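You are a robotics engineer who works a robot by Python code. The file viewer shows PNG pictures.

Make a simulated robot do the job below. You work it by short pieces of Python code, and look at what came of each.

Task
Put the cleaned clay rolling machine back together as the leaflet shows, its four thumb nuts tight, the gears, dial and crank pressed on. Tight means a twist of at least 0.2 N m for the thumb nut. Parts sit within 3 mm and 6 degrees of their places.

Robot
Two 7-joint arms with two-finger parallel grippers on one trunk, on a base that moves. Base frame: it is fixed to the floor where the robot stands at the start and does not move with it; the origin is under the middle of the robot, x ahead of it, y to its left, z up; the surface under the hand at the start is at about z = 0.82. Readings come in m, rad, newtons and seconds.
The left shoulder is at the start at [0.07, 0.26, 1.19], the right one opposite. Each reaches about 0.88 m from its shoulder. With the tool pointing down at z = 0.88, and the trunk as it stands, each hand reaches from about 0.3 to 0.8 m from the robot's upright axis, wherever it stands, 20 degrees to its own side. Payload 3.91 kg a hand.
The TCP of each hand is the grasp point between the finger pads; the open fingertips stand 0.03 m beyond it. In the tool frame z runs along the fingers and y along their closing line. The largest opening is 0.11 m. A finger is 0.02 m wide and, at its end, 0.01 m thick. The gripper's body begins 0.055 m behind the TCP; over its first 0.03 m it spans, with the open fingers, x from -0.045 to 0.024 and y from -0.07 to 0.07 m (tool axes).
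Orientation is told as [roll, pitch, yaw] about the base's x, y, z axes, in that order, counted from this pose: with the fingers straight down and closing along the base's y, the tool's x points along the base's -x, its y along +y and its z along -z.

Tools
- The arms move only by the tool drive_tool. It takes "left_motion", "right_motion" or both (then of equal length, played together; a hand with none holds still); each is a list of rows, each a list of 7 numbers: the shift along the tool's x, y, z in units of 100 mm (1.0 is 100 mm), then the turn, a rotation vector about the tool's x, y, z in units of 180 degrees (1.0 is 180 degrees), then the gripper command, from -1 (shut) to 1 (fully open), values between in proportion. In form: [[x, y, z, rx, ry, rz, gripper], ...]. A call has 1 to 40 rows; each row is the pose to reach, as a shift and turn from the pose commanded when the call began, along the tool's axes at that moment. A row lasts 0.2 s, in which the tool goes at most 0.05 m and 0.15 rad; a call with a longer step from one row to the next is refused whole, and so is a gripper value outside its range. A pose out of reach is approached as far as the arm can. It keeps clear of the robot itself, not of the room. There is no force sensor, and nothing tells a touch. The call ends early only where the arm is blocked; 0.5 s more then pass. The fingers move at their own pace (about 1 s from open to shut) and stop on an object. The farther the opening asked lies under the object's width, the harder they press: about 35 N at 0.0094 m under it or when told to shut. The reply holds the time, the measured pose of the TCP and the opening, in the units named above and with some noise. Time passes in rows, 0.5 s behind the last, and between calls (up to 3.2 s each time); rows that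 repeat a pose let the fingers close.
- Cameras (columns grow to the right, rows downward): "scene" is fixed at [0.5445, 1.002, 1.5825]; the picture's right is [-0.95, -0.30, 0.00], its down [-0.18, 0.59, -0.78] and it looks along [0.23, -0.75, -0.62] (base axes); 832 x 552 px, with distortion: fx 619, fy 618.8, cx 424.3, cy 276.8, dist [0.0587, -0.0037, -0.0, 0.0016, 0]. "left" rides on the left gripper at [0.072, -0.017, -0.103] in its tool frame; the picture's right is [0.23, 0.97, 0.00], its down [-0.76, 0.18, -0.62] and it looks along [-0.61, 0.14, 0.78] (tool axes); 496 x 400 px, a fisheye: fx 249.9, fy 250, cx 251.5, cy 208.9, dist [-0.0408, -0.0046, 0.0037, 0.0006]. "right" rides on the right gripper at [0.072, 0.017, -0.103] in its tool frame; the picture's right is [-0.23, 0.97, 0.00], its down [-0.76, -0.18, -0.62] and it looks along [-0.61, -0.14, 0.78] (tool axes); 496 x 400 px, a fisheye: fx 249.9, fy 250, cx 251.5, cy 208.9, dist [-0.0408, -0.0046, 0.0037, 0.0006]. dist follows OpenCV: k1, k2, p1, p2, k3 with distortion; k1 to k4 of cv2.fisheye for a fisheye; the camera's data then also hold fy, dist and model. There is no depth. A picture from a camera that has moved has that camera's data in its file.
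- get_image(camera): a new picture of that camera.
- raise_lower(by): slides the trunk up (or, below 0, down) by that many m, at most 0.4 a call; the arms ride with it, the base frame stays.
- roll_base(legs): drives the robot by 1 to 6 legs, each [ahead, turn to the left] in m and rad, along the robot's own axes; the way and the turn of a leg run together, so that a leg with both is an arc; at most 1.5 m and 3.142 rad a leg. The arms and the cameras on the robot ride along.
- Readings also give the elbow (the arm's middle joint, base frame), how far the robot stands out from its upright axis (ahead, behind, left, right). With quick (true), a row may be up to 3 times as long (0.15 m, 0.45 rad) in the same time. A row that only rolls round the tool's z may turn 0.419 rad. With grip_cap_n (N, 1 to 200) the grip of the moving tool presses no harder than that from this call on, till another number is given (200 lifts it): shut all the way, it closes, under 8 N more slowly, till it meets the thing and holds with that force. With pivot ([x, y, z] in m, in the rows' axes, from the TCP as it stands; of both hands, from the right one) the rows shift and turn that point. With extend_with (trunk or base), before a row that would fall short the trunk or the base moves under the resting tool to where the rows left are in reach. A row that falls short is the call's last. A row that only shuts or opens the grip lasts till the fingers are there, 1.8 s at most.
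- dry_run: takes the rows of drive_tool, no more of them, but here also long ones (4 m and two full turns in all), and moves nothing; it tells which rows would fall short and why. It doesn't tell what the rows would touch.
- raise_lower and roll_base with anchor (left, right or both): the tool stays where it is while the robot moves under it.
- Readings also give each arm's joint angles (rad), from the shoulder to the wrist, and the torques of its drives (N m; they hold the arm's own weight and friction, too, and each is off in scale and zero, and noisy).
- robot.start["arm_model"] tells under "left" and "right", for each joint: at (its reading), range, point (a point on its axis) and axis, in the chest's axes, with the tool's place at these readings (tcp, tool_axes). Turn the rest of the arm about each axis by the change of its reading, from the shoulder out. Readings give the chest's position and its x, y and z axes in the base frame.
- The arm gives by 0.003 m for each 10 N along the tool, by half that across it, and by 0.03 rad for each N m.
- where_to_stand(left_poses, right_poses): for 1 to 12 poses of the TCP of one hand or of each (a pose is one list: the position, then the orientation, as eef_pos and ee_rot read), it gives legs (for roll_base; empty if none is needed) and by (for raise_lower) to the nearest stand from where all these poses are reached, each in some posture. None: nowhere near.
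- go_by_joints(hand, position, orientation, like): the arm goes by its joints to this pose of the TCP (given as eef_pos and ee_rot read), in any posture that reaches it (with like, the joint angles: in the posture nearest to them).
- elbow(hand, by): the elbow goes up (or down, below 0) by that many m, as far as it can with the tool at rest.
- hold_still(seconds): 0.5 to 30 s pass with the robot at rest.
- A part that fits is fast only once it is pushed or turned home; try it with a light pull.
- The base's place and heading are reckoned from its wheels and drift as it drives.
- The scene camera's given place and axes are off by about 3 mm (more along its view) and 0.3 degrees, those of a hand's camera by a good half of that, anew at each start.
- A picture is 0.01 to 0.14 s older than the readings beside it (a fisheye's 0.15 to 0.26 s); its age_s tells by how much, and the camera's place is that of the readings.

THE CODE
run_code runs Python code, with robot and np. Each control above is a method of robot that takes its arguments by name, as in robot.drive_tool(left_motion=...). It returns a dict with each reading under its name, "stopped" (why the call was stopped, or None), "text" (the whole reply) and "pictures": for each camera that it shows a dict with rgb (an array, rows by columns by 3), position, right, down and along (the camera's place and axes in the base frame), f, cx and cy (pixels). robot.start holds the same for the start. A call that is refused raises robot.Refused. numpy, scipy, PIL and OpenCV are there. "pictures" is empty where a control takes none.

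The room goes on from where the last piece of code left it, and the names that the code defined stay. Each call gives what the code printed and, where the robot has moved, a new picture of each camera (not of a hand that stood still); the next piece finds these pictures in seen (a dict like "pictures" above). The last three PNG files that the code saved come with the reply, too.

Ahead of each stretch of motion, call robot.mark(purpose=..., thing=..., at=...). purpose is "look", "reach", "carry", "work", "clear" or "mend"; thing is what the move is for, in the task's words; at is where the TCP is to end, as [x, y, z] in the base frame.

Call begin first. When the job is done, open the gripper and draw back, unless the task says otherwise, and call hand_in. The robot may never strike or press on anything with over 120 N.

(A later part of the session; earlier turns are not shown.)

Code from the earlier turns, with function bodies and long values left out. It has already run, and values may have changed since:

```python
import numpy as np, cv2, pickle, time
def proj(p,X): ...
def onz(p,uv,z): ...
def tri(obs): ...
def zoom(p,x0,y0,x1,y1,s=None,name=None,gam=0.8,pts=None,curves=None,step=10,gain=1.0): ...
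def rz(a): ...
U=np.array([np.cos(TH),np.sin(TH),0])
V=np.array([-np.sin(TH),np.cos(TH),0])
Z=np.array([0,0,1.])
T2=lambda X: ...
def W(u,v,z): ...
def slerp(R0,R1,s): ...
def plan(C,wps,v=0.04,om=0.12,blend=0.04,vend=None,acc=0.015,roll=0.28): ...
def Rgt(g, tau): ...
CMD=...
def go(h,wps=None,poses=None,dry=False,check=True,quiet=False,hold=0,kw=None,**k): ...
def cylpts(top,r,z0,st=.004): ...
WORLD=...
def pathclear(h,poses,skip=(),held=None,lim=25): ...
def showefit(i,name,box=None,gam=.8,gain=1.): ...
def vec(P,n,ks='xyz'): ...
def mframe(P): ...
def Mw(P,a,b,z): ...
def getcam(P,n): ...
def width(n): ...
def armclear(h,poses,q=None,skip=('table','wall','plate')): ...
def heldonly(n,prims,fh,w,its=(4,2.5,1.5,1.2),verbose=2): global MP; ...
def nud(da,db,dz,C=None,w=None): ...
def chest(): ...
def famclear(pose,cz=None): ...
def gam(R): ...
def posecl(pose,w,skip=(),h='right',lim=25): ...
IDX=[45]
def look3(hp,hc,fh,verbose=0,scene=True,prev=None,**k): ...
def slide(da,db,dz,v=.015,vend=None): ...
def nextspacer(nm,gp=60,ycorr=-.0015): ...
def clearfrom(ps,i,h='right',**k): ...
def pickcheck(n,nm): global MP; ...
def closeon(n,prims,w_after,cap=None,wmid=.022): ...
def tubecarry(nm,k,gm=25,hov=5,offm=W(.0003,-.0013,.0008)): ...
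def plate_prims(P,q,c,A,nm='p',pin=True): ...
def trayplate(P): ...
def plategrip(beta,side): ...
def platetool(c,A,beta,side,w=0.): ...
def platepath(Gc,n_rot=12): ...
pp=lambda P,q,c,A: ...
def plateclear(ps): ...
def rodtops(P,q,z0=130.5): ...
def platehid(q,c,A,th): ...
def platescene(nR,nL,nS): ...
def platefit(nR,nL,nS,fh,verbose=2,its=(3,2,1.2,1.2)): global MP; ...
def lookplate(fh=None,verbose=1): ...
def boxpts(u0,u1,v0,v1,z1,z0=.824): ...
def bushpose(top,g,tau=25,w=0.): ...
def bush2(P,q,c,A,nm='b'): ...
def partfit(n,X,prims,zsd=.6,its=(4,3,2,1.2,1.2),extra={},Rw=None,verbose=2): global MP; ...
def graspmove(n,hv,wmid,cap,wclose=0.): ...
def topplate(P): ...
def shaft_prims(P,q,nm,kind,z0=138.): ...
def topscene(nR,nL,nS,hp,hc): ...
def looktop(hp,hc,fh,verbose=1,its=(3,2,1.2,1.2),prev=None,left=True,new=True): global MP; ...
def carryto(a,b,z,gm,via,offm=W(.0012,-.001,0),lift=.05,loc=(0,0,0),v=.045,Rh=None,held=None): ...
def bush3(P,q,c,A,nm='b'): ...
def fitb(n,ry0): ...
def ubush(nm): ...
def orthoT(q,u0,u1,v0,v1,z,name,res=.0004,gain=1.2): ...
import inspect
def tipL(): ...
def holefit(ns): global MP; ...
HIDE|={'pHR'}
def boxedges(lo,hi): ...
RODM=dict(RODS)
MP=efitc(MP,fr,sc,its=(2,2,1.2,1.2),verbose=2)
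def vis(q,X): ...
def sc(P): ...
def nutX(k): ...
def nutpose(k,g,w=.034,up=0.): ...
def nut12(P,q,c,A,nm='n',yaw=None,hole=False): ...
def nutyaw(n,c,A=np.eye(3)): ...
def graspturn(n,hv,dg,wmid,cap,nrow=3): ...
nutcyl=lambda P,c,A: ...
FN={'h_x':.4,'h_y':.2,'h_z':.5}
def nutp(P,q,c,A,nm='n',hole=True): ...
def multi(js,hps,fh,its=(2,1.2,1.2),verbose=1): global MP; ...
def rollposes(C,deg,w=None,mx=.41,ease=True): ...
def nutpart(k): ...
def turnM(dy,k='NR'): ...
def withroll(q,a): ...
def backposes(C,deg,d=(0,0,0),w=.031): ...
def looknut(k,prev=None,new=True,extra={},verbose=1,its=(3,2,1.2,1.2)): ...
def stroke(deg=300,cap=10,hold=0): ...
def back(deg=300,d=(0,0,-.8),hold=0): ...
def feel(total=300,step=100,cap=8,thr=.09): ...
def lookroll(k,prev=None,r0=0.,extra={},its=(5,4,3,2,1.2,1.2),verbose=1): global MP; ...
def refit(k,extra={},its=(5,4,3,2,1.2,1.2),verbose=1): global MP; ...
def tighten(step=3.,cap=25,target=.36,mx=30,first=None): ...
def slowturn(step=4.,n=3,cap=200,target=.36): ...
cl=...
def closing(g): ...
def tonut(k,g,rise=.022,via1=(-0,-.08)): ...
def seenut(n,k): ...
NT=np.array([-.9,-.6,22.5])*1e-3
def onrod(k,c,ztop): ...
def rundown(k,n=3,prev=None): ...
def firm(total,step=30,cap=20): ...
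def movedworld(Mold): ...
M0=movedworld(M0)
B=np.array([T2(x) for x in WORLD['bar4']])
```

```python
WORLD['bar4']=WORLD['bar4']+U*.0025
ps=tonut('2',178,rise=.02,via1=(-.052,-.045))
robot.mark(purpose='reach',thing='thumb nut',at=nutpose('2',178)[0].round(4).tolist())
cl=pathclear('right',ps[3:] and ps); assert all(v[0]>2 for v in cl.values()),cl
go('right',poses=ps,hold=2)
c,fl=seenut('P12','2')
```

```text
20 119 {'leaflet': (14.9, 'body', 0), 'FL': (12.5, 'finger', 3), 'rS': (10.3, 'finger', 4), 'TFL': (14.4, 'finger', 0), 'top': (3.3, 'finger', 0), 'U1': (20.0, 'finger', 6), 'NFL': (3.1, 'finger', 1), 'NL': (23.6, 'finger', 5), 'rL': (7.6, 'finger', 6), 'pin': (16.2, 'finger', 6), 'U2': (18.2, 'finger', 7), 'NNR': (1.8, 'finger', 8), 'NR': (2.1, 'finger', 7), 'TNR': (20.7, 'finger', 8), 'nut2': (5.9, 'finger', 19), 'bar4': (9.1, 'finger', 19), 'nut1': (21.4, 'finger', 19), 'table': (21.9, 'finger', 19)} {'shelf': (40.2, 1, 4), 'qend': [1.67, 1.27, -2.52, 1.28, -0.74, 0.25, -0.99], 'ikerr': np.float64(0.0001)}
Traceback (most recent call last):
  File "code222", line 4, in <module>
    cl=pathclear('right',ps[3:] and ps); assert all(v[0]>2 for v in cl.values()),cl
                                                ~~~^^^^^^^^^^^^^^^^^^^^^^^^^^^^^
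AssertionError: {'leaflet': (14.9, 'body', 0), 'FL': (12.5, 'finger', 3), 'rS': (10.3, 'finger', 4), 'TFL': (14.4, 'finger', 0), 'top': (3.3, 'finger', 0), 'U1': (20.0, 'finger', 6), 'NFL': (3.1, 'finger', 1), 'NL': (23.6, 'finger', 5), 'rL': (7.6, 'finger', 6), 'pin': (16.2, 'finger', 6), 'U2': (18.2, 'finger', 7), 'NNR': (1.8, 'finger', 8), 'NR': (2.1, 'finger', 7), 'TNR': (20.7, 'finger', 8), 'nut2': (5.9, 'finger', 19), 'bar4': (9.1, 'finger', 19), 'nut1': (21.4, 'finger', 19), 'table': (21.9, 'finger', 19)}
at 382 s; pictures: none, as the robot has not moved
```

```python
def leave(H,vias,rise=.02,w=.033,dg=None,om=.145):
    """open, rise, pass the vias (machine frame TCP, share of the turn) and come down on H"""
    C=CMD['right']; O=(C[0],C[1],w)
    if dg is None: Rk=lambda s:slerp(C[1],H[1],s)
    else: Rk=lambda s:rz(np.radians(dg*s))@C[1]
    wps=[(C[0]+Z*rise,C[1],w)]+[(Mw(MP,*v),Rk(s),w+(H[2]-w)*s) for v,s in vias]+[(H[0]+Z*.04+V*.012,Rk(.96),H[2]),H]
    ps=([O] if abs(C[2]-w)>1e-4 else [])+plan(O,wps,v=.045,om=om,blend=[.008]+[.04]*len(vias)+[.03],slow=(.015,.01))
    cl=pathclear('right',ps); print(len(ps),cl,armclear('right',ps)); return ps,cl
H=nutpose('2',178,w=.032,up=.0125)
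ps,cl=leave(H,[((-8,15,202),.15),((-35,-100,200),.42)],dg=(178-gam(CMD['right'][1]))%360)
assert all(v[0]>2.5 for v in cl.values()),cl
go('right',poses=ps,hold=2)
c,fl=seenut('P12','2')
```

```text
20 {'leaflet': (14.9, 'body', 0), 'FL': (12.6, 'finger', 2), 'rS': (14.5, 'finger', 3), 'TFL': (14.4, 'finger', 0), 'top': (3.3, 'finger', 0), 'U1': (20.4, 'finger', 0), 'NFL': (3.1, 'finger', 1), 'rL': (6.3, 'finger', 5), 'NR': (20.2, 'finger', 7), 'NNR': (22.1, 'finger', 7), 'nut2': (5.7, 'finger', 19), 'bar4': (9.2, 'finger', 19), 'nut1': (21.9, 'finger', 19), 'table': (21.9, 'finger', 19)} {'shelf': (32.1, 1, 4), 'qend': [1.61, 1.29, -2.42, 1.27, -0.79, 0.23, -1.03], 'ikerr': np.float64(0.0001)}
t 387.6 rows 22 stopped None TCP uvz [0.7904 0.061  0.875 ] err mm uvz [-0.3 -1.   2.6] rot mrad [ 3.   0.9 -3.3] w 0.0327 q [1.426, 1.318, -2.129, 1.239, -0.89, 0.178, -1.1] tq [12.41, 2.18, 5.44, -0.99, -0.37, 0.04, 0.01] chest 1.3105
[0.7882 0.0638 0.8367] [-1.6759 -1.39   37.3762]
flats [(np.float64(7.5), np.float64(0.07)), (np.float64(-2.9), np.float64(0.18)), (np.float64(7.2), np.float64(0.08))]
Xx=-0.05(0.29) Xy=0.06(0.24) Xz=-0.17(0.65) nyaw=4.55(2.30)
[0.7881 0.0638 0.8365] [-1.7483 -1.4296 37.5503]
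flat-closing -4.553116827979636
at 388 s; pictures: scene, right, f.png
```

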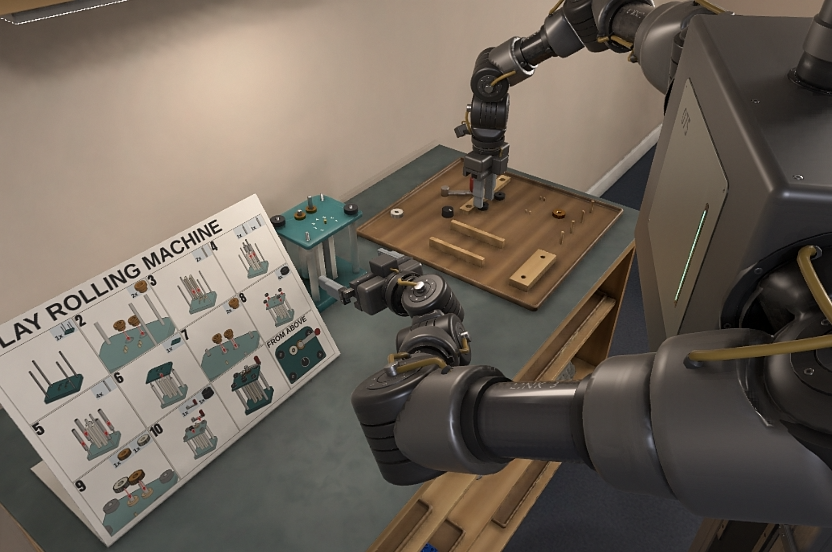

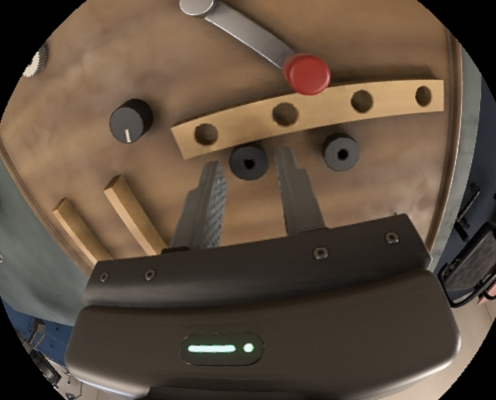

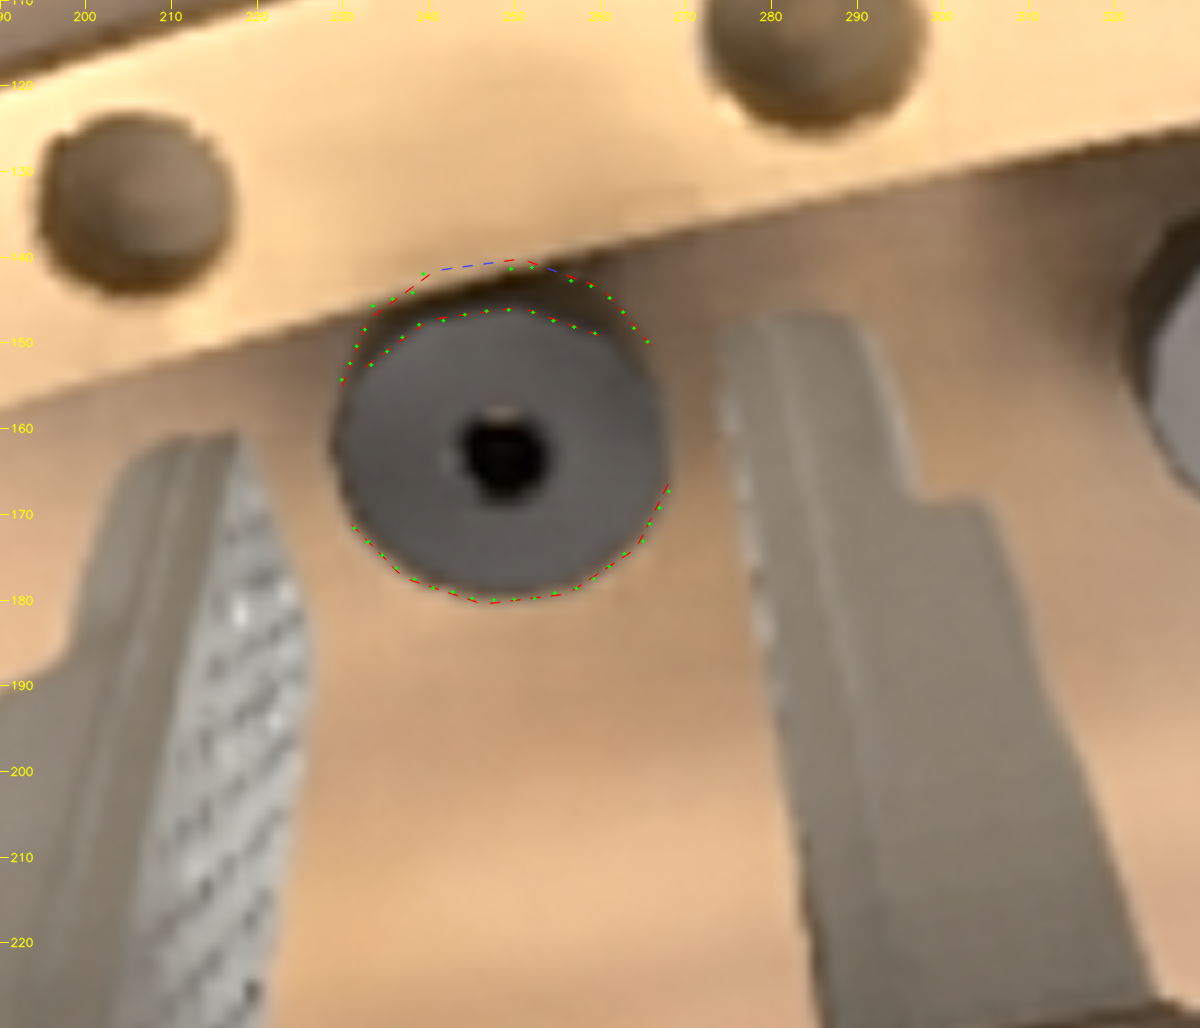

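```python
graspturn('P12',NT+np.array([.0002,0,.0005]),0.,.030,10)
c,A=heldonly('P12c',nut12,{'h_x':1.5,'h_y':1,'h_z':.8,'nyaw':5},width('P12c'),verbose=1); print(vec(MP,'h_')*1e3); showefit(0,'f.png',(200,120,300,210),gain=1.6)
MP['h_x']+=.3; MP['h_z']-=.6
del WORLD['nut2']
hv=vec(MP,'h_'); held=(hv+np.array([0,0,.001]),hv+np.array([0,0,.002]),.0125)
ps=carryto(-37,54,165.5,310,via=[((-10,-260,8),.5),((0,-110,14),.85),((0,-15,5),1.)],held=held,offm=W(.0008,.0012,0))
famclear(ps[-1])
```

```text
move [ -1.    0.9 -14.5] turn 0.0
t 389.6 rows 5 stopped None TCP uvz [0.7888 0.064  0.8582] err mm uvz [-0.8  1.1  0.3] rot mrad [ 1.  -0.  -4.3] w 0.0246 q [1.374, 1.297, -2.129, 1.218, -0.841, 0.187, -1.086] tq [11.54, 2.84, 5.03, -1.54, -0.18, 0.11, -0.03] chest 1.3105
h_x=-1.16(0.33) h_y=-0.90(0.18) h_z=22.74(0.56) nyaw=6.87(2.41)
[0.7877 0.0642 0.8368] [ 0. -0.]
[-1.1607 -0.8956 22.7435]
22 {'table': (3.7, 'held', 0), 'bar4': (2.5, 'held', 0), 'NNR': (14.7, 'held', 16), 'NR': (12.9, 'held', 16), 'pin': (17.2, 'held', 18), 'top': (15.0, 'held', 21), 'NL': (0.5, 'held', 21), 'leaflet': (9.4, 'body', 21), 'TNL': (23.4, 'held', 21)} {'shelf': (41.2, 1, 15), 'qend': [1.76, 0.43, -2.12, 1.2, -1.19, 0.33, -2.61], 'ikerr': np.float64(0.0001)}
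[ 1.92  0.32 -2.57  1.32 -0.77  0.52 -2.35] 68 5 [0.823 0.534 1.283]
[ 1.9   0.34 -2.51  1.31 -0.83  0.5  -2.39] 67 5 [0.825 0.535 1.283]
[ 1.88  0.36 -2.44  1.29 -0.91  0.47 -2.43] 67 1 [0.827 0.536 1.284]
[ 1.8   0.41 -2.23  1.24 -1.1   0.38 -2.55] 60 1 [0.834 0.538 1.287]
[ 1.73  0.44 -2.05  1.19 -1.24  0.28 -2.63] 55 1 [0.842 0.538 1.29 ]
[ 1.65  0.46 -1.85  1.14 -1.38  0.16 -2.71] 50 1 [0.85  0.536 1.292]
[ 1.6   0.47 -1.71  1.1  -1.47  0.08 -2.76] 48 1 [0.856 0.533 1.293]
at 390 s; pictures: scene, right, f.png
```

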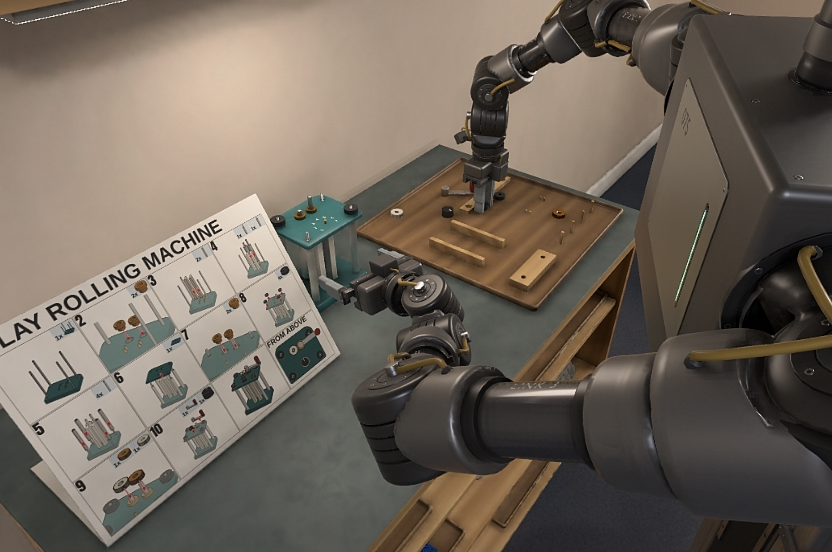

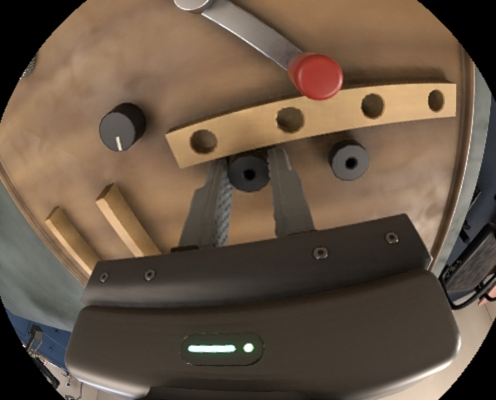

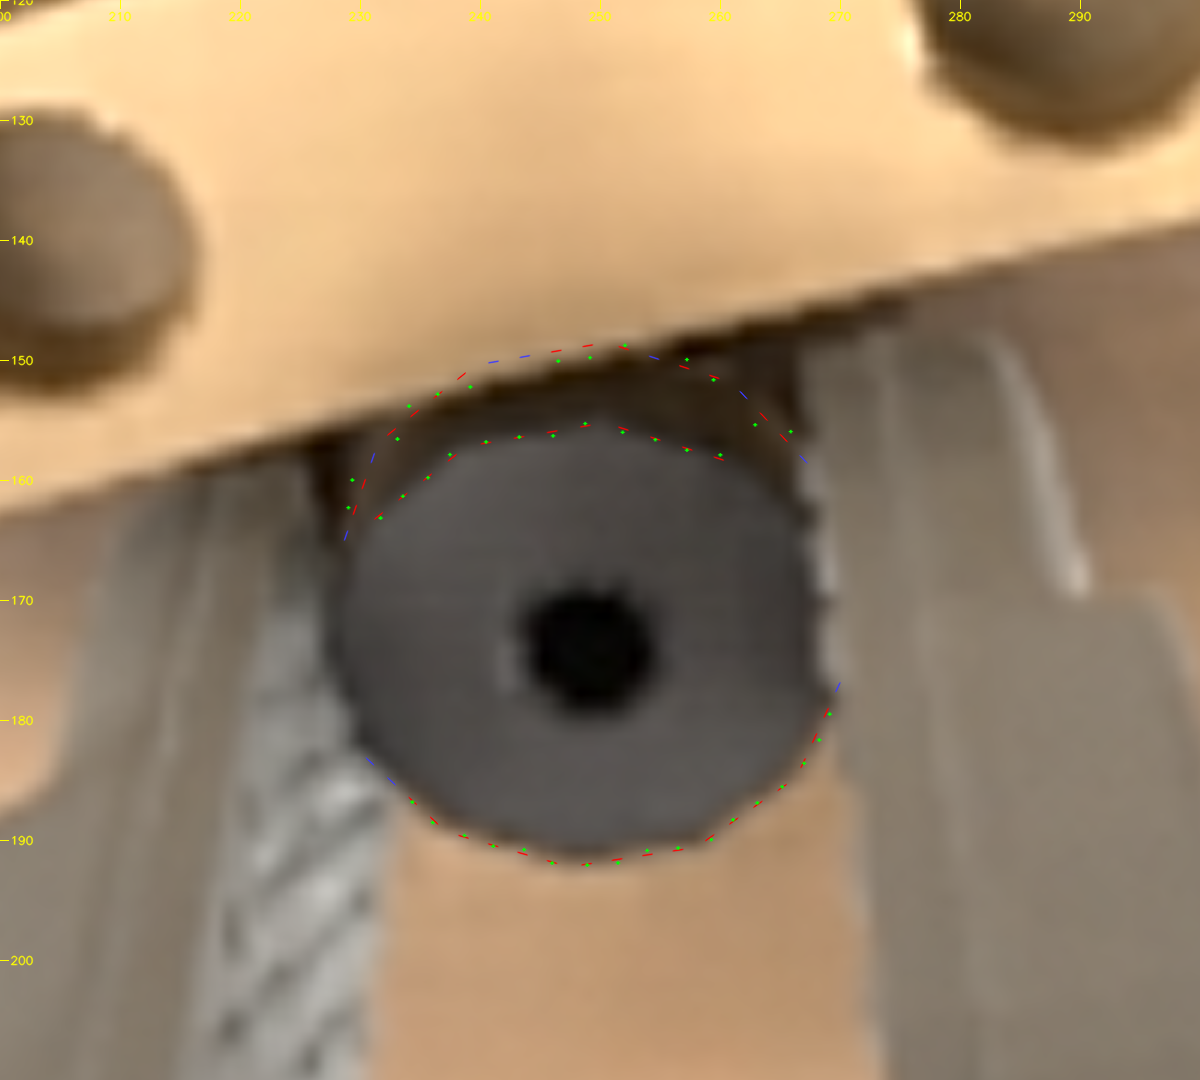

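```python
L=np.array([T2(x) for x in WORLD['leaflet']]); E=WORLD['leaflet'][(L[:,1]<.5965)&(L[:,2]>1.0)|((L[:,2]>1.0785)&(L[:,1]<.63))]
print(np.round([T2(x) for x in E][::4],4))
for n,f,box in (('R89','a.png',(70,0,170,110)),('R93','b.png',(30,0,130,110))):
    q=getcam(MP,n); zoom(q,*box,name=f,pts=proj(q,E))
q=getcam(MP,'S96'); zoom(q,225,180,300,250,name='c.png',pts=proj(q,E))
```

```text
[[0.8544 0.5937 1.0043]
 [0.8703 0.5934 1.0316]
 [0.8863 0.5931 1.0588]
 [0.8984 0.6008 1.0792]
 [0.9097 0.5938 1.0008]
 [0.9051 0.5934 1.0322]
 [0.9005 0.593  1.0636]
 [0.8985 0.6087 1.0792]]
at 390 s; pictures: a.png, b.png, c.png
```

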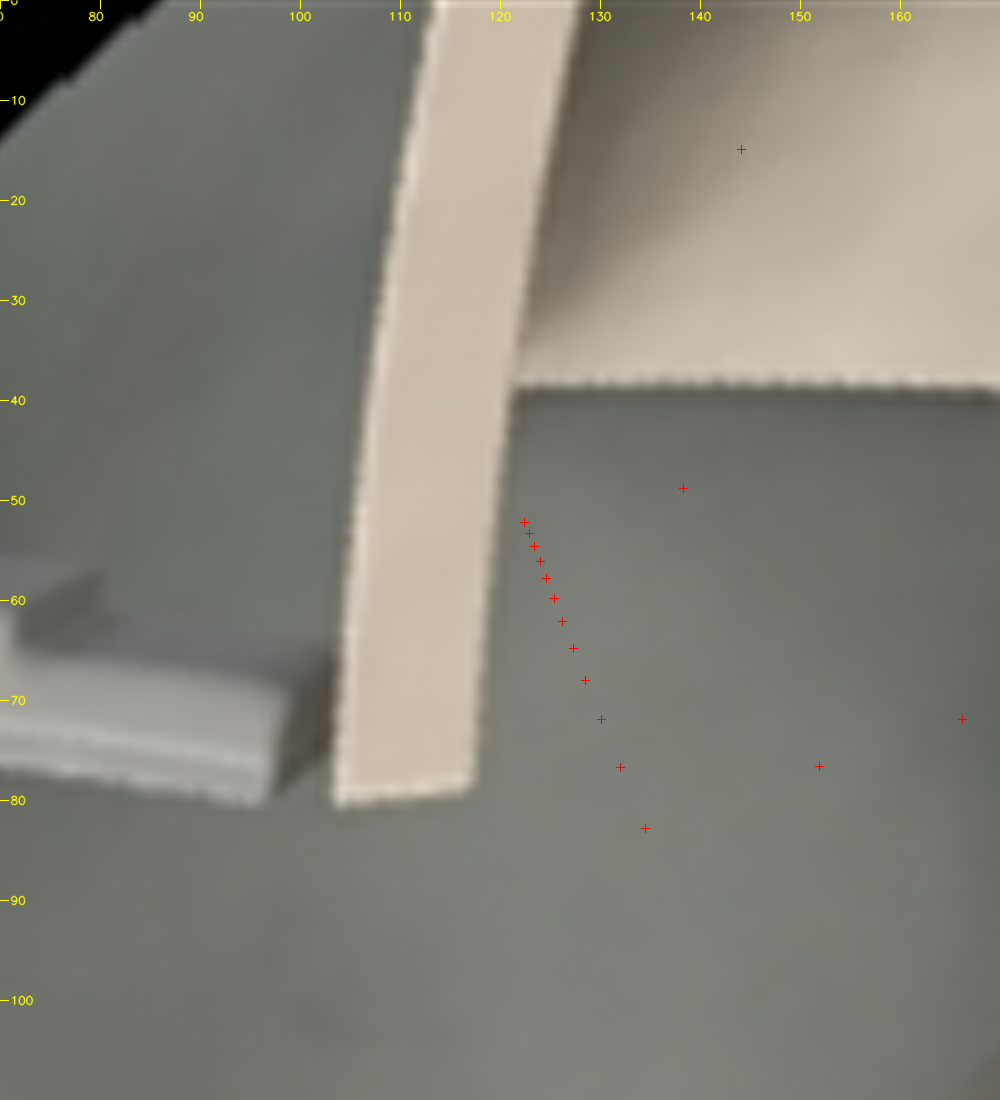

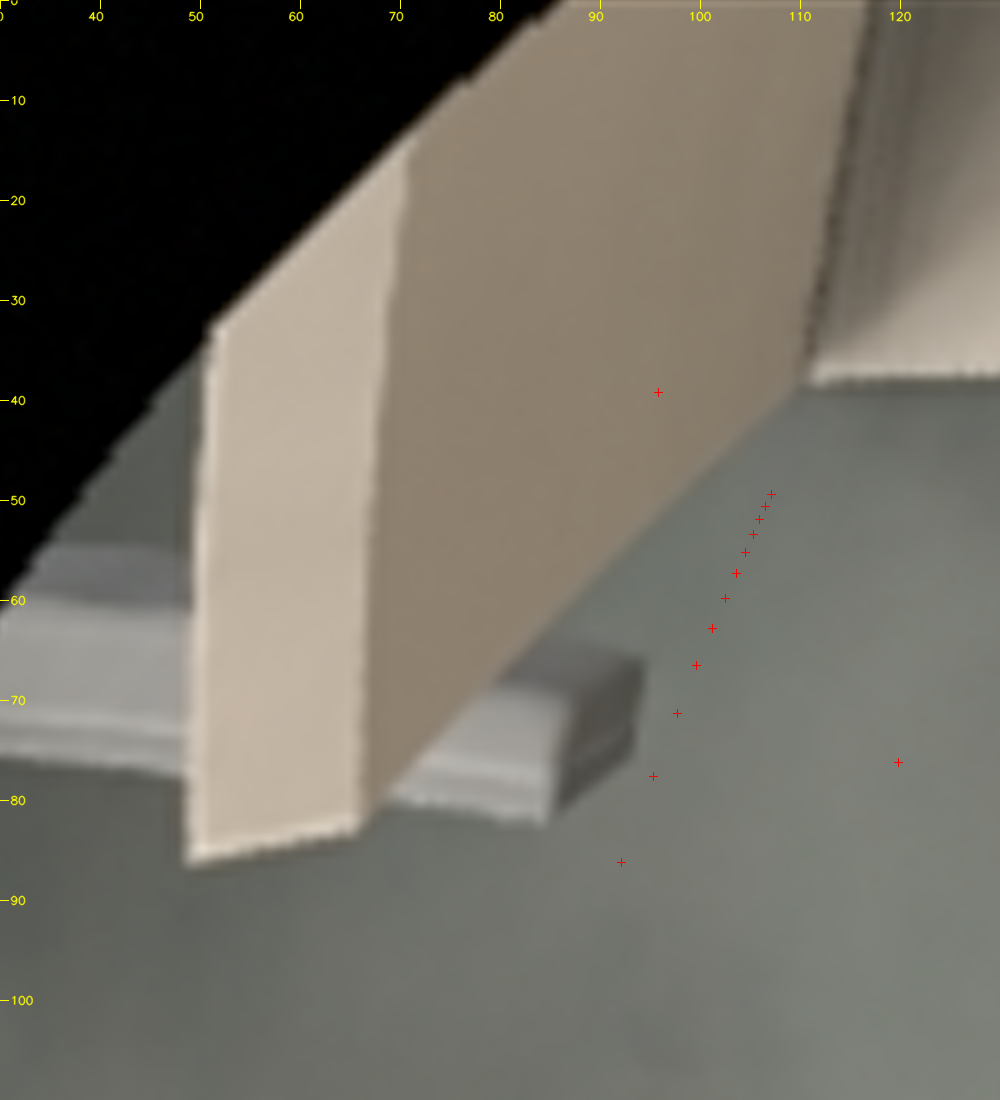

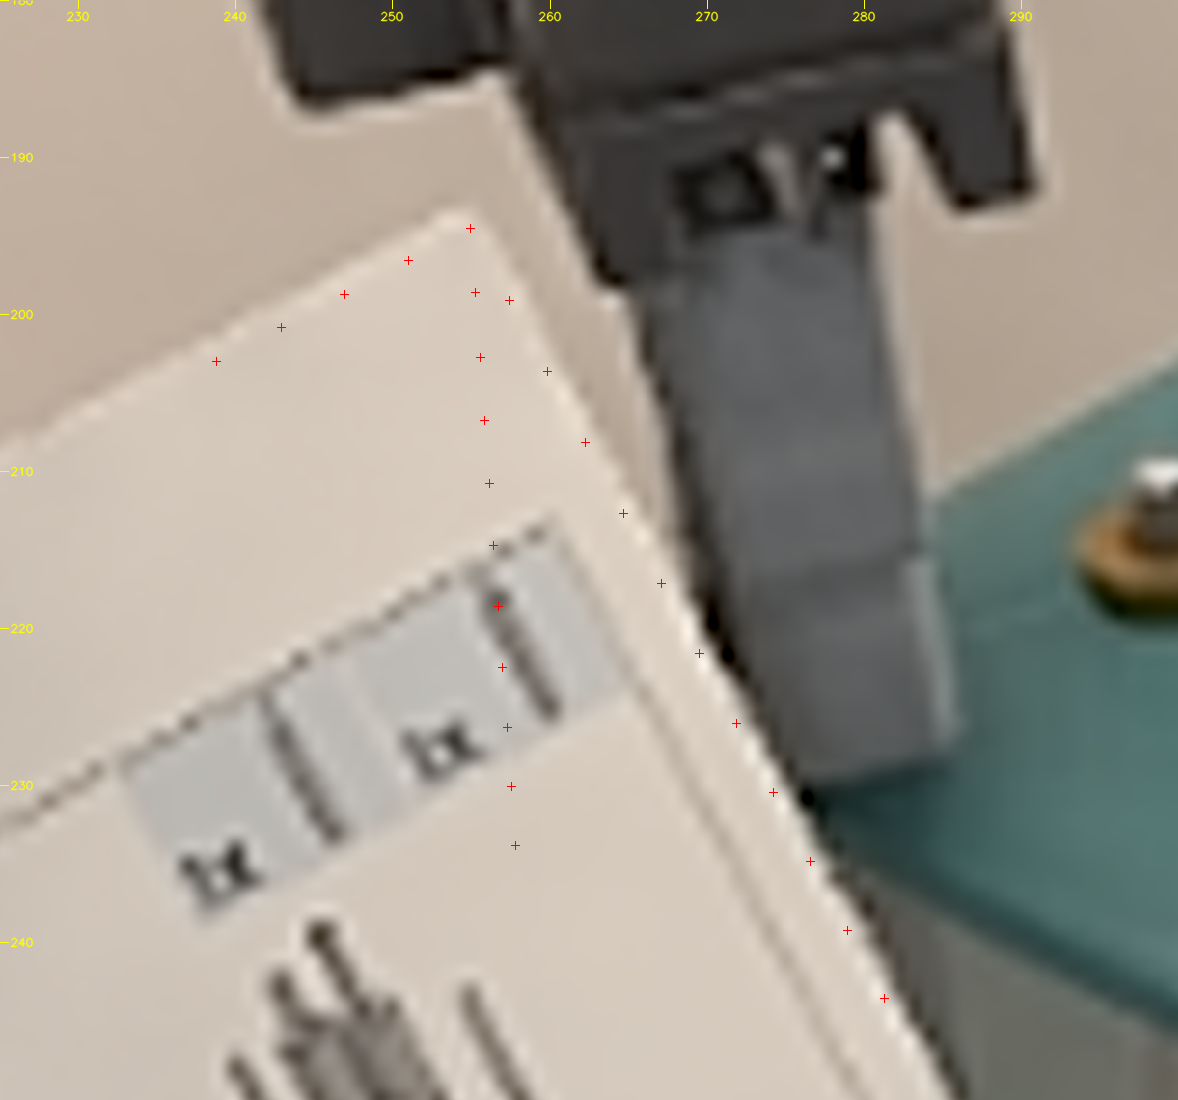

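```python
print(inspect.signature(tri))
from scipy.optimize import least_squares
def tri2(obs):
    f=lambda x:np.concatenate([(proj(getcam(MP,n),x)-np.array(p))*np.linalg.norm(getcam(MP,n)['position']-x)/getcam(MP,n)['f']*1e3 for n,p in obs])
    r=least_squares(f,W(.895,.595,1.08),x_scale=1e-3); print(T2(r.x),np.round(r.fun,2)); return r.x
cf=tri2([('R89',(103.3,80.7)),('R93',(48.6,86.7)),('S96',(255.3,194.6))]); cb=tri2([('R89',(117.4,79.0)),('R93',(66.3,83.2)),('S96',(254.3,193.2))])
bot=onz(getcam(MP,'R93'),(110.5,38.7),.8205); print(T2(bot))
```

```text
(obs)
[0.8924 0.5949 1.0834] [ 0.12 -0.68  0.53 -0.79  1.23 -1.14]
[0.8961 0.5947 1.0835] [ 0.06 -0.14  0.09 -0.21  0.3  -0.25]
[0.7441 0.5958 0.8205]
at 390 s; pictures: none, as the robot has not moved
```

```python
edge=np.concatenate([np.linspace(bot-U*.003,cf,200),np.linspace(bot,cb,200),np.linspace(cf,cf+V*.1,50),np.linspace(cb,cb+V*.1,50)])
Lw=WORLD['leaflet']; s_=((Lw[:,2]-.8205)/.259)[:,None]; WORLD['leaflet']=np.concatenate([Lw+V*.002+s_*(-U*.004+Z*.0042),edge])
for z in (175,170): print(z,min((posecl((Mw(MP,-37,54,z),Rgt(g,0)),.032,skip=('NL','TNL','top')).get('leaflet',(99,))+(g,) for g in range(0,360,5))))
ps=carryto(-37,54,165.5,310,via=[((-10,-260,8),.5),((0,-110,14),.85),((0,-15,5),1.)],held=held,offm=W(.0012,.0012,0))
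robot.mark(purpose='carry',thing='thumb nut',at=(ps[-1][0]-Z*.014).round(4).tolist())
go('right',poses=ps,hold=2)
c,A=looktop(nut12,nutcyl,FN,prev='R93',its=(5,4,3,2,1.2,1.2),verbose=1); showefit(0,'f.png',gain=1.3); showefit(1,'g.png',(240,165,320,235))
```

```text
175 (5.2, 'body', 5)
170 (4.7, 'body', 145)
22 {'table': (3.7, 'held', 0), 'bar4': (2.5, 'held', 0), 'NNR': (14.7, 'held', 16), 'NR': (12.8, 'held', 16), 'pin': (17.4, 'held', 18), 'top': (15.0, 'held', 21), 'NL': (0.5, 'held', 21), 'leaflet': (9.1, 'body', 21), 'TNL': (23.4, 'held', 21)} {'shelf': (41.3, 1, 15), 'qend': [1.76, 0.43, -2.12, 1.21, -1.19, 0.33, -2.6], 'ikerr': np.float64(0.0001)}
t 394.7 rows 24 stopped None TCP uvz [0.8629 0.5294 1.0257] err mm uvz [ 0.5 -0.6  0.5] rot mrad [ 0.4 -0.  -1.5] w 0.0246 q [1.761, 0.431, -2.121, 1.213, -1.185, 0.323, -2.597] tq [24.83, -1.07, 6.3, -1.78, -0.18, 0.08, -0.01] chest 1.3106
h_x=-0.63(0.18) h_y=-0.85(0.12) h_z=21.63(0.31) R97.x=1.67(0.22) R97.rx=0.68(1.43) R97.y=2.12(0.28) R97.ry=-1.20(1.37) R97.z=1.06(0.31) R97.rz=1.20(1.60) sdx=0.07(0.08) sdy=0.20(0.08) L97.x=-1.10(0.28) L97.rx=0.72(1.09) L97.y=-0.15(0.18) L97.ry=0.88(1.55) L97.z=-1.00(0.23) L97.rz=0.56(1.41)
held at [-37.97  55.03 167.69] tilt [-2.2 -1.5]
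R97 [0.32 2.02 1.68] [ 1.5 -2.2  0.6] reading [ 0.5 -0.6  0.5] prior [-0.6 -0.5  0.6]
at 395 s; pictures: scene, right, f.png, g.png
```

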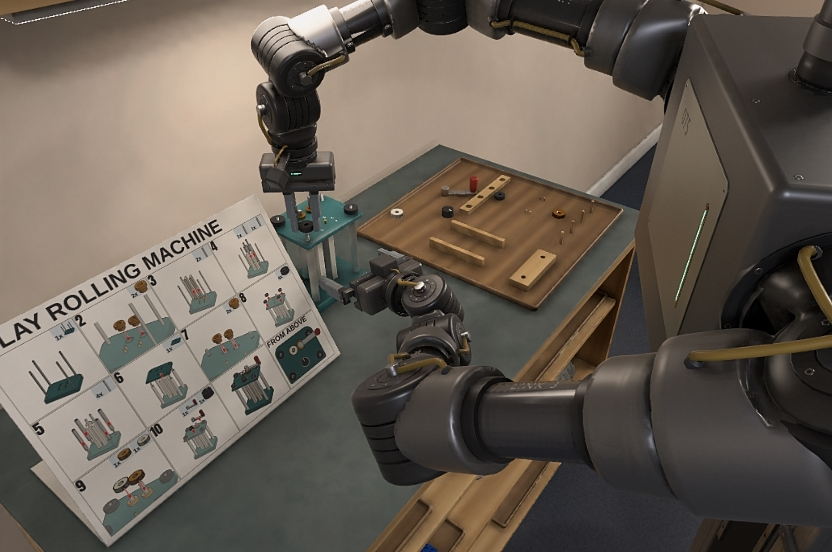

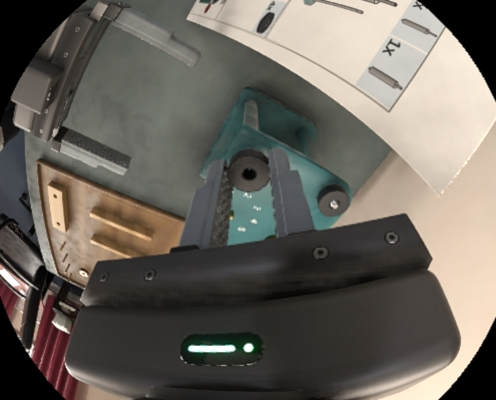

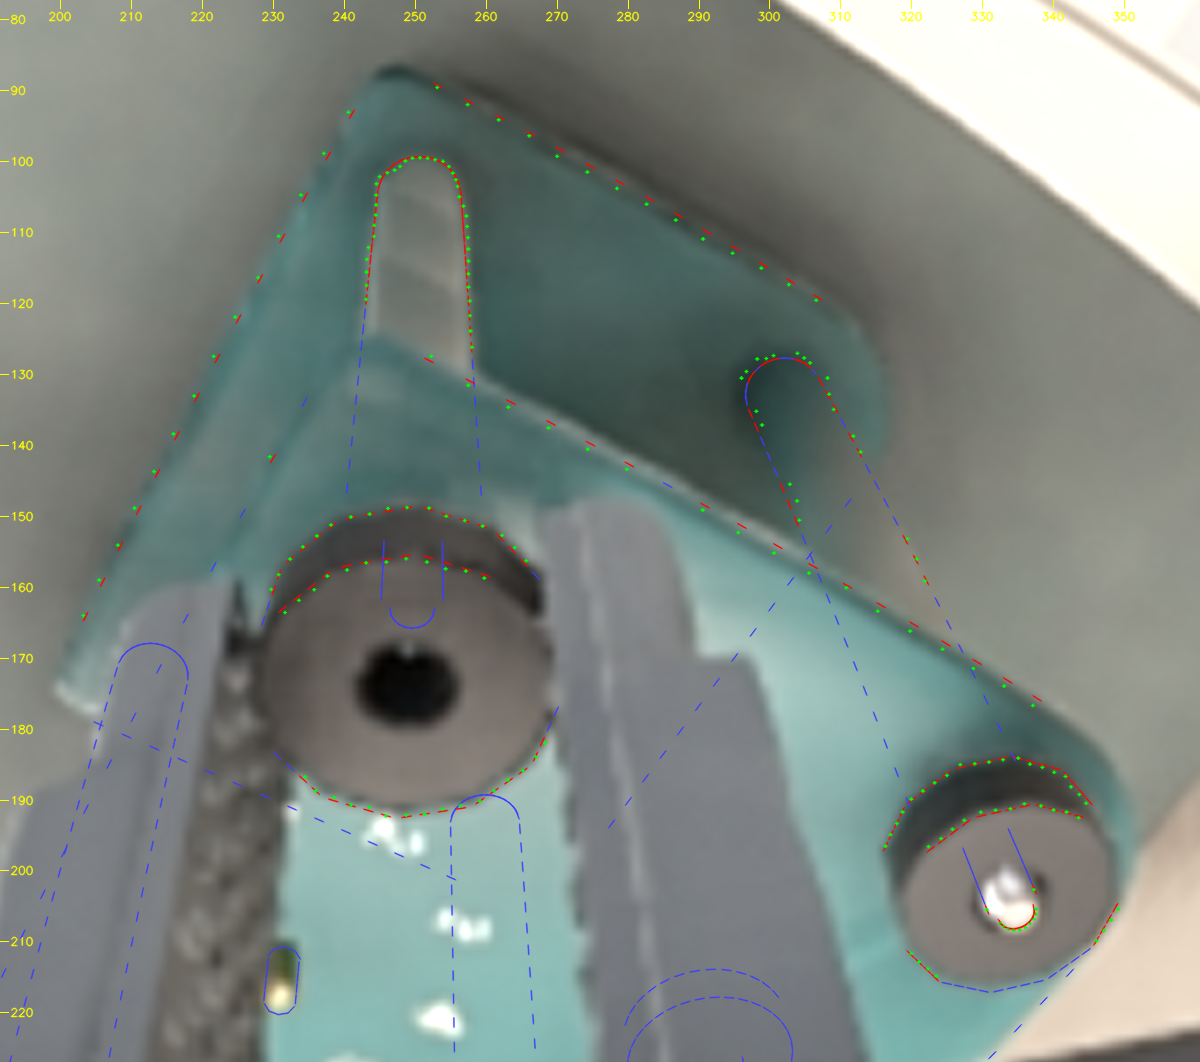

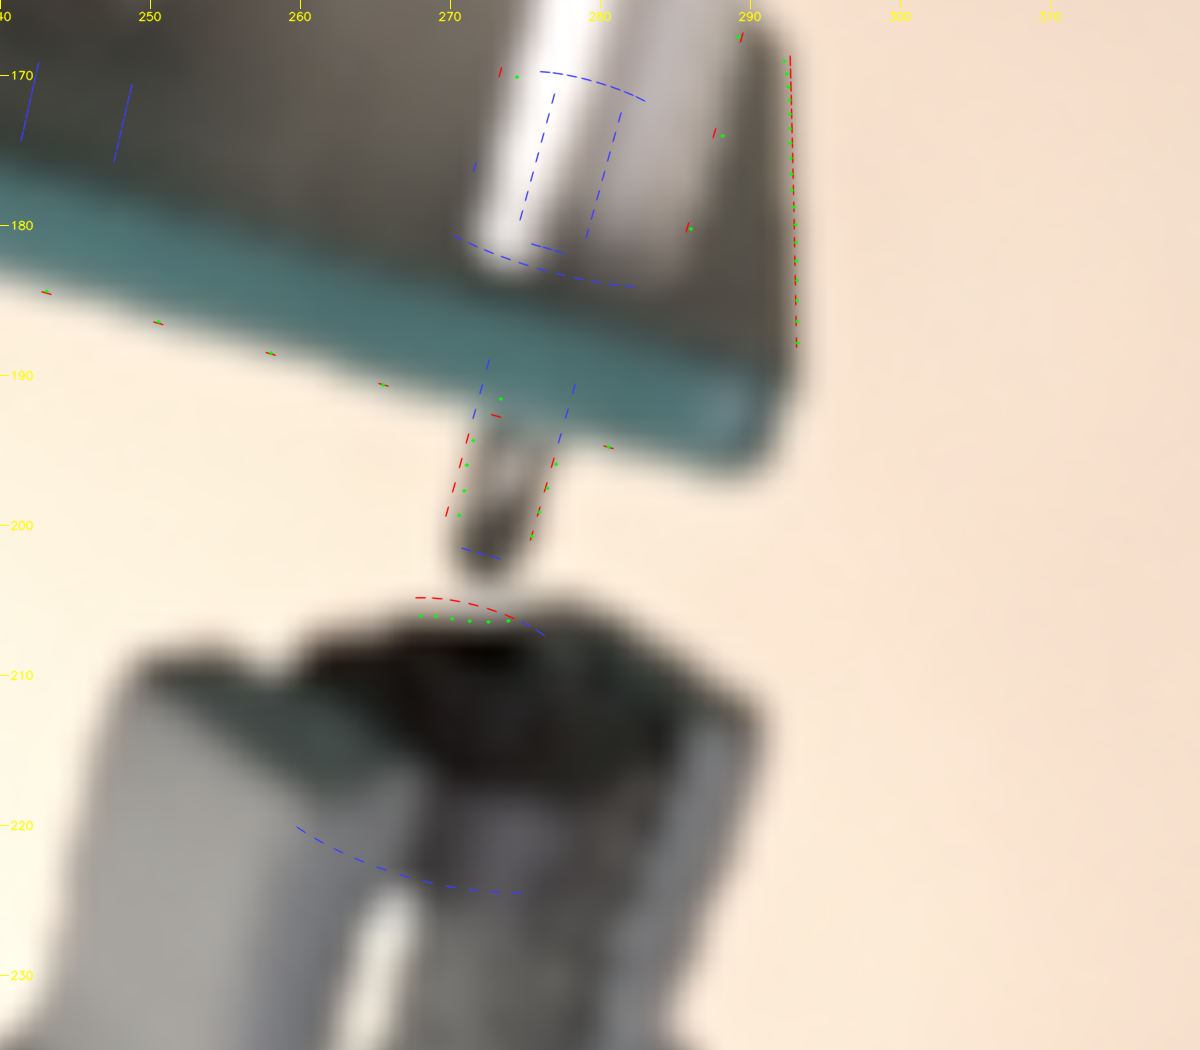

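```python
HIDE|={'nucol','NNRucol','NNLucol','NFLucol','NFRucol'}
c,A=looktop(nut12,nutcyl,dict(FN,Tb=.3,eb=.5),new=False)
c,A=onrod('NL',c,160.3); showefit(0,'f.png',(210,120,290,200),gain=1.8); showefit(1,'g.png',(240,165,320,235))
```

```text
h_x=-0.56(0.19) h_y=-0.80(0.12) h_z=21.52(0.33) Tb=-0.95(0.16) eb=69.52(0.38) R97.x=1.84(0.24) R97.rx=0.70(1.45) R97.y=1.86(0.29) R97.ry=-0.80(1.39) R97.z=0.66(0.33) R97.rz=1.22(1.59) sdx=0.07(0.08) sdy=0.20(0.08) L97.x=-1.16(0.28) L97.rx=1.37(1.15) L97.y=-0.20(0.19) L97.ry=0.44(1.56) L97.z=-0.95(0.23) L97.rz=0.57(1.42)
held at [-37.73  54.93 167.4 ] tilt [-1.8 -1.4]
R97 [0.57 1.83 1.28] [ 1.4 -1.9  0.6] reading [ 0.5 -0.6  0.5] prior [-0.6 -0.5  0.6]
t 395.9 rows 6 stopped None TCP uvz [0.8638 0.5287 1.0178] err mm uvz [ 0.7 -0.4 -0.3] rot mrad [-1.1 -1.3 -1.5] w 0.0246 q [1.747, 0.429, -2.126, 1.201, -1.175, 0.318, -2.604] tq [25.76, -1.33, 6.01, -1.7, -0.27, 0.12, -0.04] chest 1.3106
h_x=-0.61(0.20) h_y=-0.74(0.13) h_z=21.46(0.34) R98.x=1.09(0.23) R98.rx=0.33(1.47) R98.y=0.64(0.29) R98.ry=-0.63(1.40) R98.z=0.56(0.33) R98.rz=0.59(1.60) sdx=0.06(0.08) sdy=0.22(0.08) L98.x=-1.48(0.28) L98.rx=1.54(1.11) L98.y=-0.58(0.19) L98.ry=0.05(1.54) L98.z=-0.79(0.23) L98.rz=0.18(1.40)
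held at [-36.51  53.13 159.75] tilt [-1.2 -0.5]
R98 [0.98 0.96 0.67] [ 0.4 -1.2 -1.6] reading [ 0.7 -0.4 -0.3] prior [0.2 0.  0.1]
at 396 s; pictures: scene, right, f.png, g.png
```

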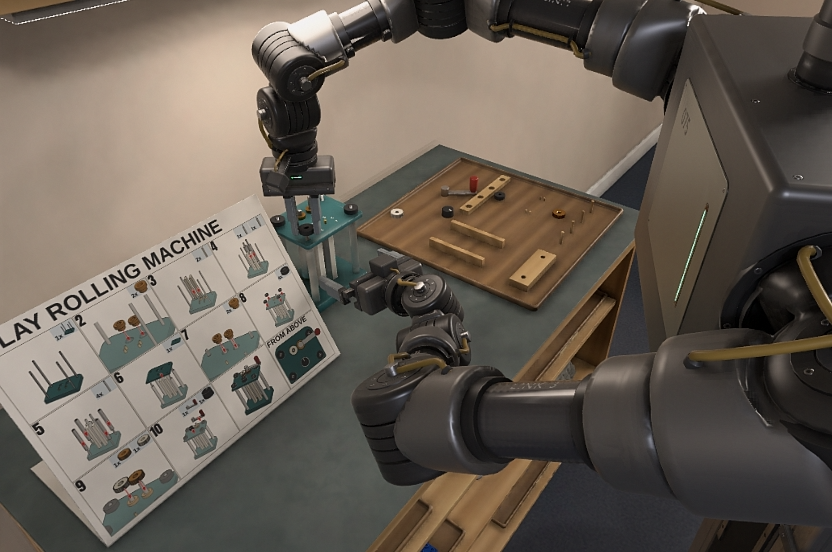

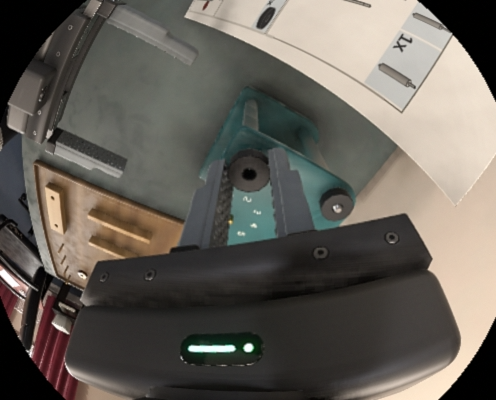

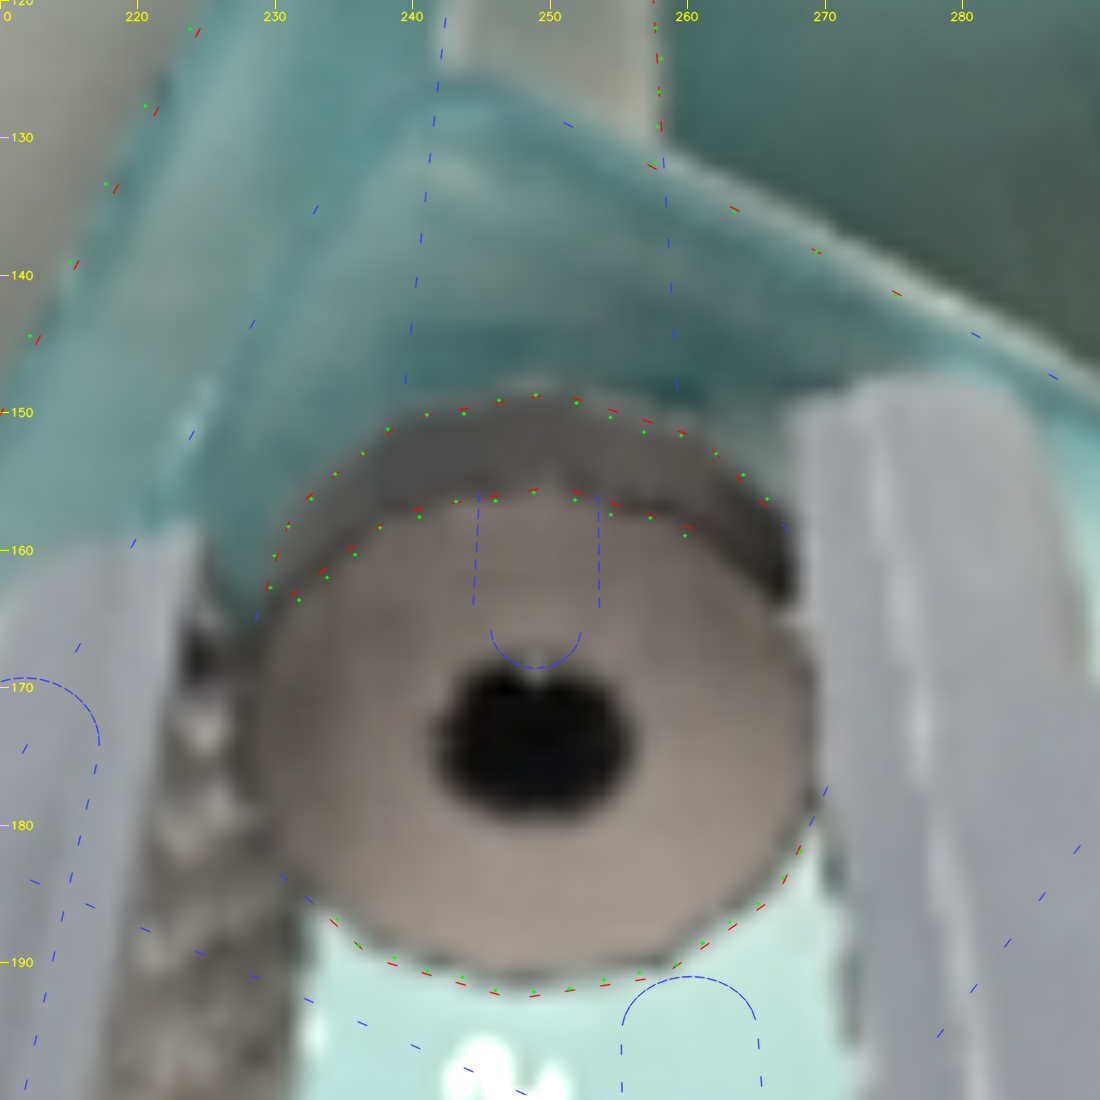

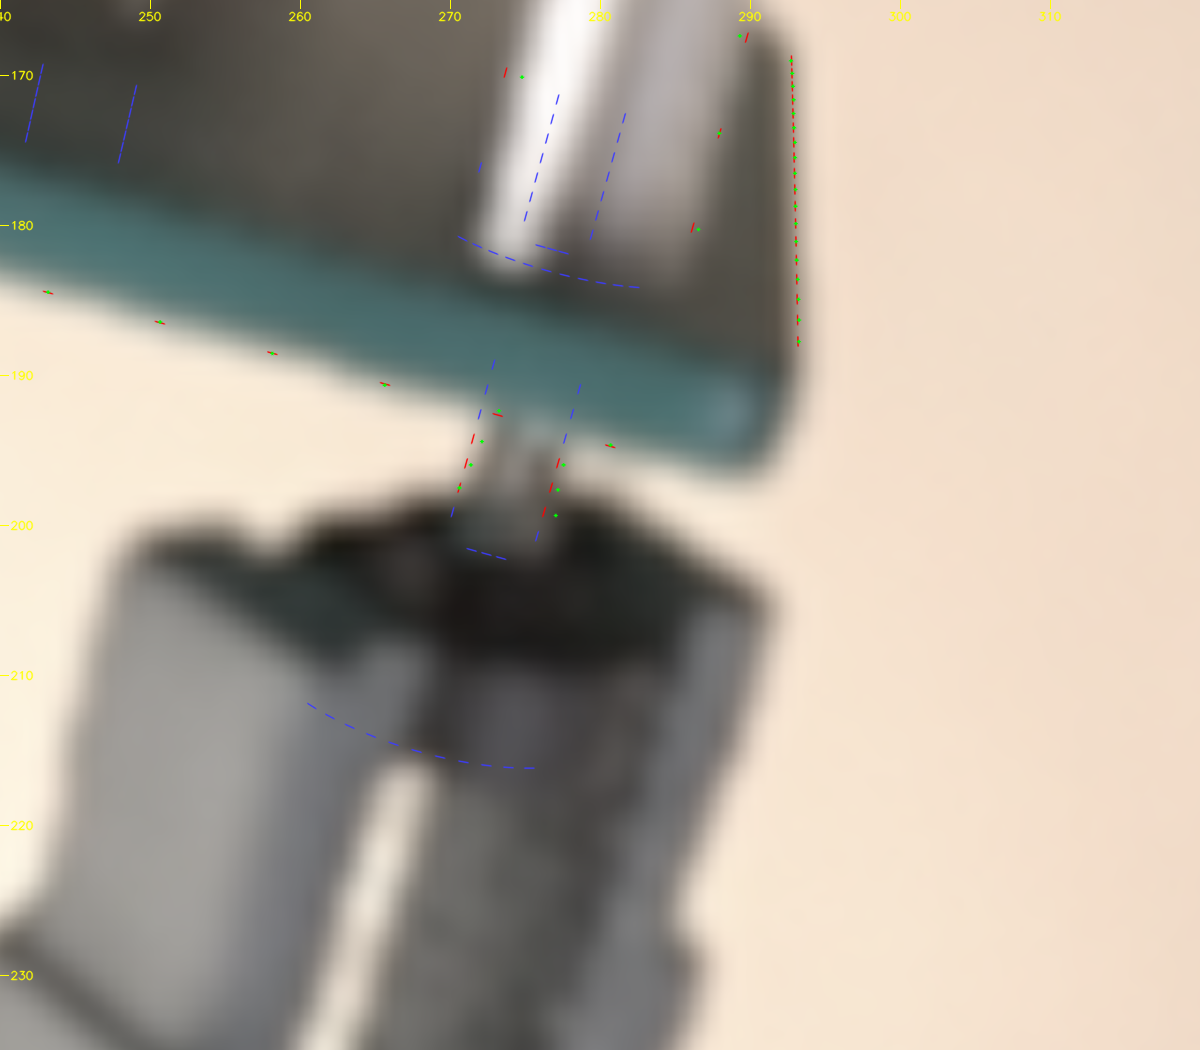

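```python
go('right',poses=[nud(-.3,.55,-2.5),nud(-.3,.55,-5.3),nud(-.3,.55,-7.4),nud(-.3,.55,-8.6)],hold=2)
c,A=looktop(nut12,nutcyl,FN); showefit(0,'f.png',(210,120,290,200),gain=1.8)
ps=rollposes(CMD['right'],300); print(pathclear('right',ps,skip=('NL','TNL')),armclear('right',ps))
t_,R_=getcam(MP,'R%d'%IDX[0])['T']; print(min((posecl((t_-Z*.003,R_@rz(np.radians(g))),.032,skip=('NL','TNL','top')).get('leaflet',(99,))+(g,) for g in range(0,305,4))))
```

```text
t 397.2 rows 6 stopped None TCP uvz [0.8632 0.53   1.0112] err mm uvz [0.4 0.4 1.7] rot mrad [-1.9 -1.9 -1.5] w 0.0246 q [1.733, 0.422, -2.128, 1.194, -1.166, 0.312, -2.602] tq [25.18, -2.75, 6.72, -1.85, 0.26, 0.6, -0.09] chest 1.3106
h_x=-0.59(0.20) h_y=-0.76(0.13) h_z=21.41(0.33) R99.x=1.21(0.23) R99.rx=-0.47(1.43) R99.y=1.00(0.29) R99.ry=-0.82(1.45) R99.z=0.43(0.32) R99.rz=0.70(1.58) sdx=0.03(0.08) sdy=0.29(0.08) L99.x=-1.32(0.29) L99.rx=-0.00(1.14) L99.y=-0.48(0.19) L99.ry=0.82(1.55) L99.z=-0.63(0.24) L99.rz=0.37(1.43)
held at [-37.14  53.94 152.29] tilt [-2.5  2.7]
R99 [0.65 1.29 1.75] [-2.8 -2.4 -0.7] reading [0.4 0.4 1.7] prior [-0.2 -0.   1.3]
{'leaflet': (4.9, 'body', 7), 'top': (5.9, 'finger', 0)} {'qend': [1.55, 0.46, -1.68, 1.07, -1.47, 0.04, 2.45], 'ikerr': np.float64(0.0001)}
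(3.3, 'body', 168)
at 397 s; pictures: scene, right, f.png
```

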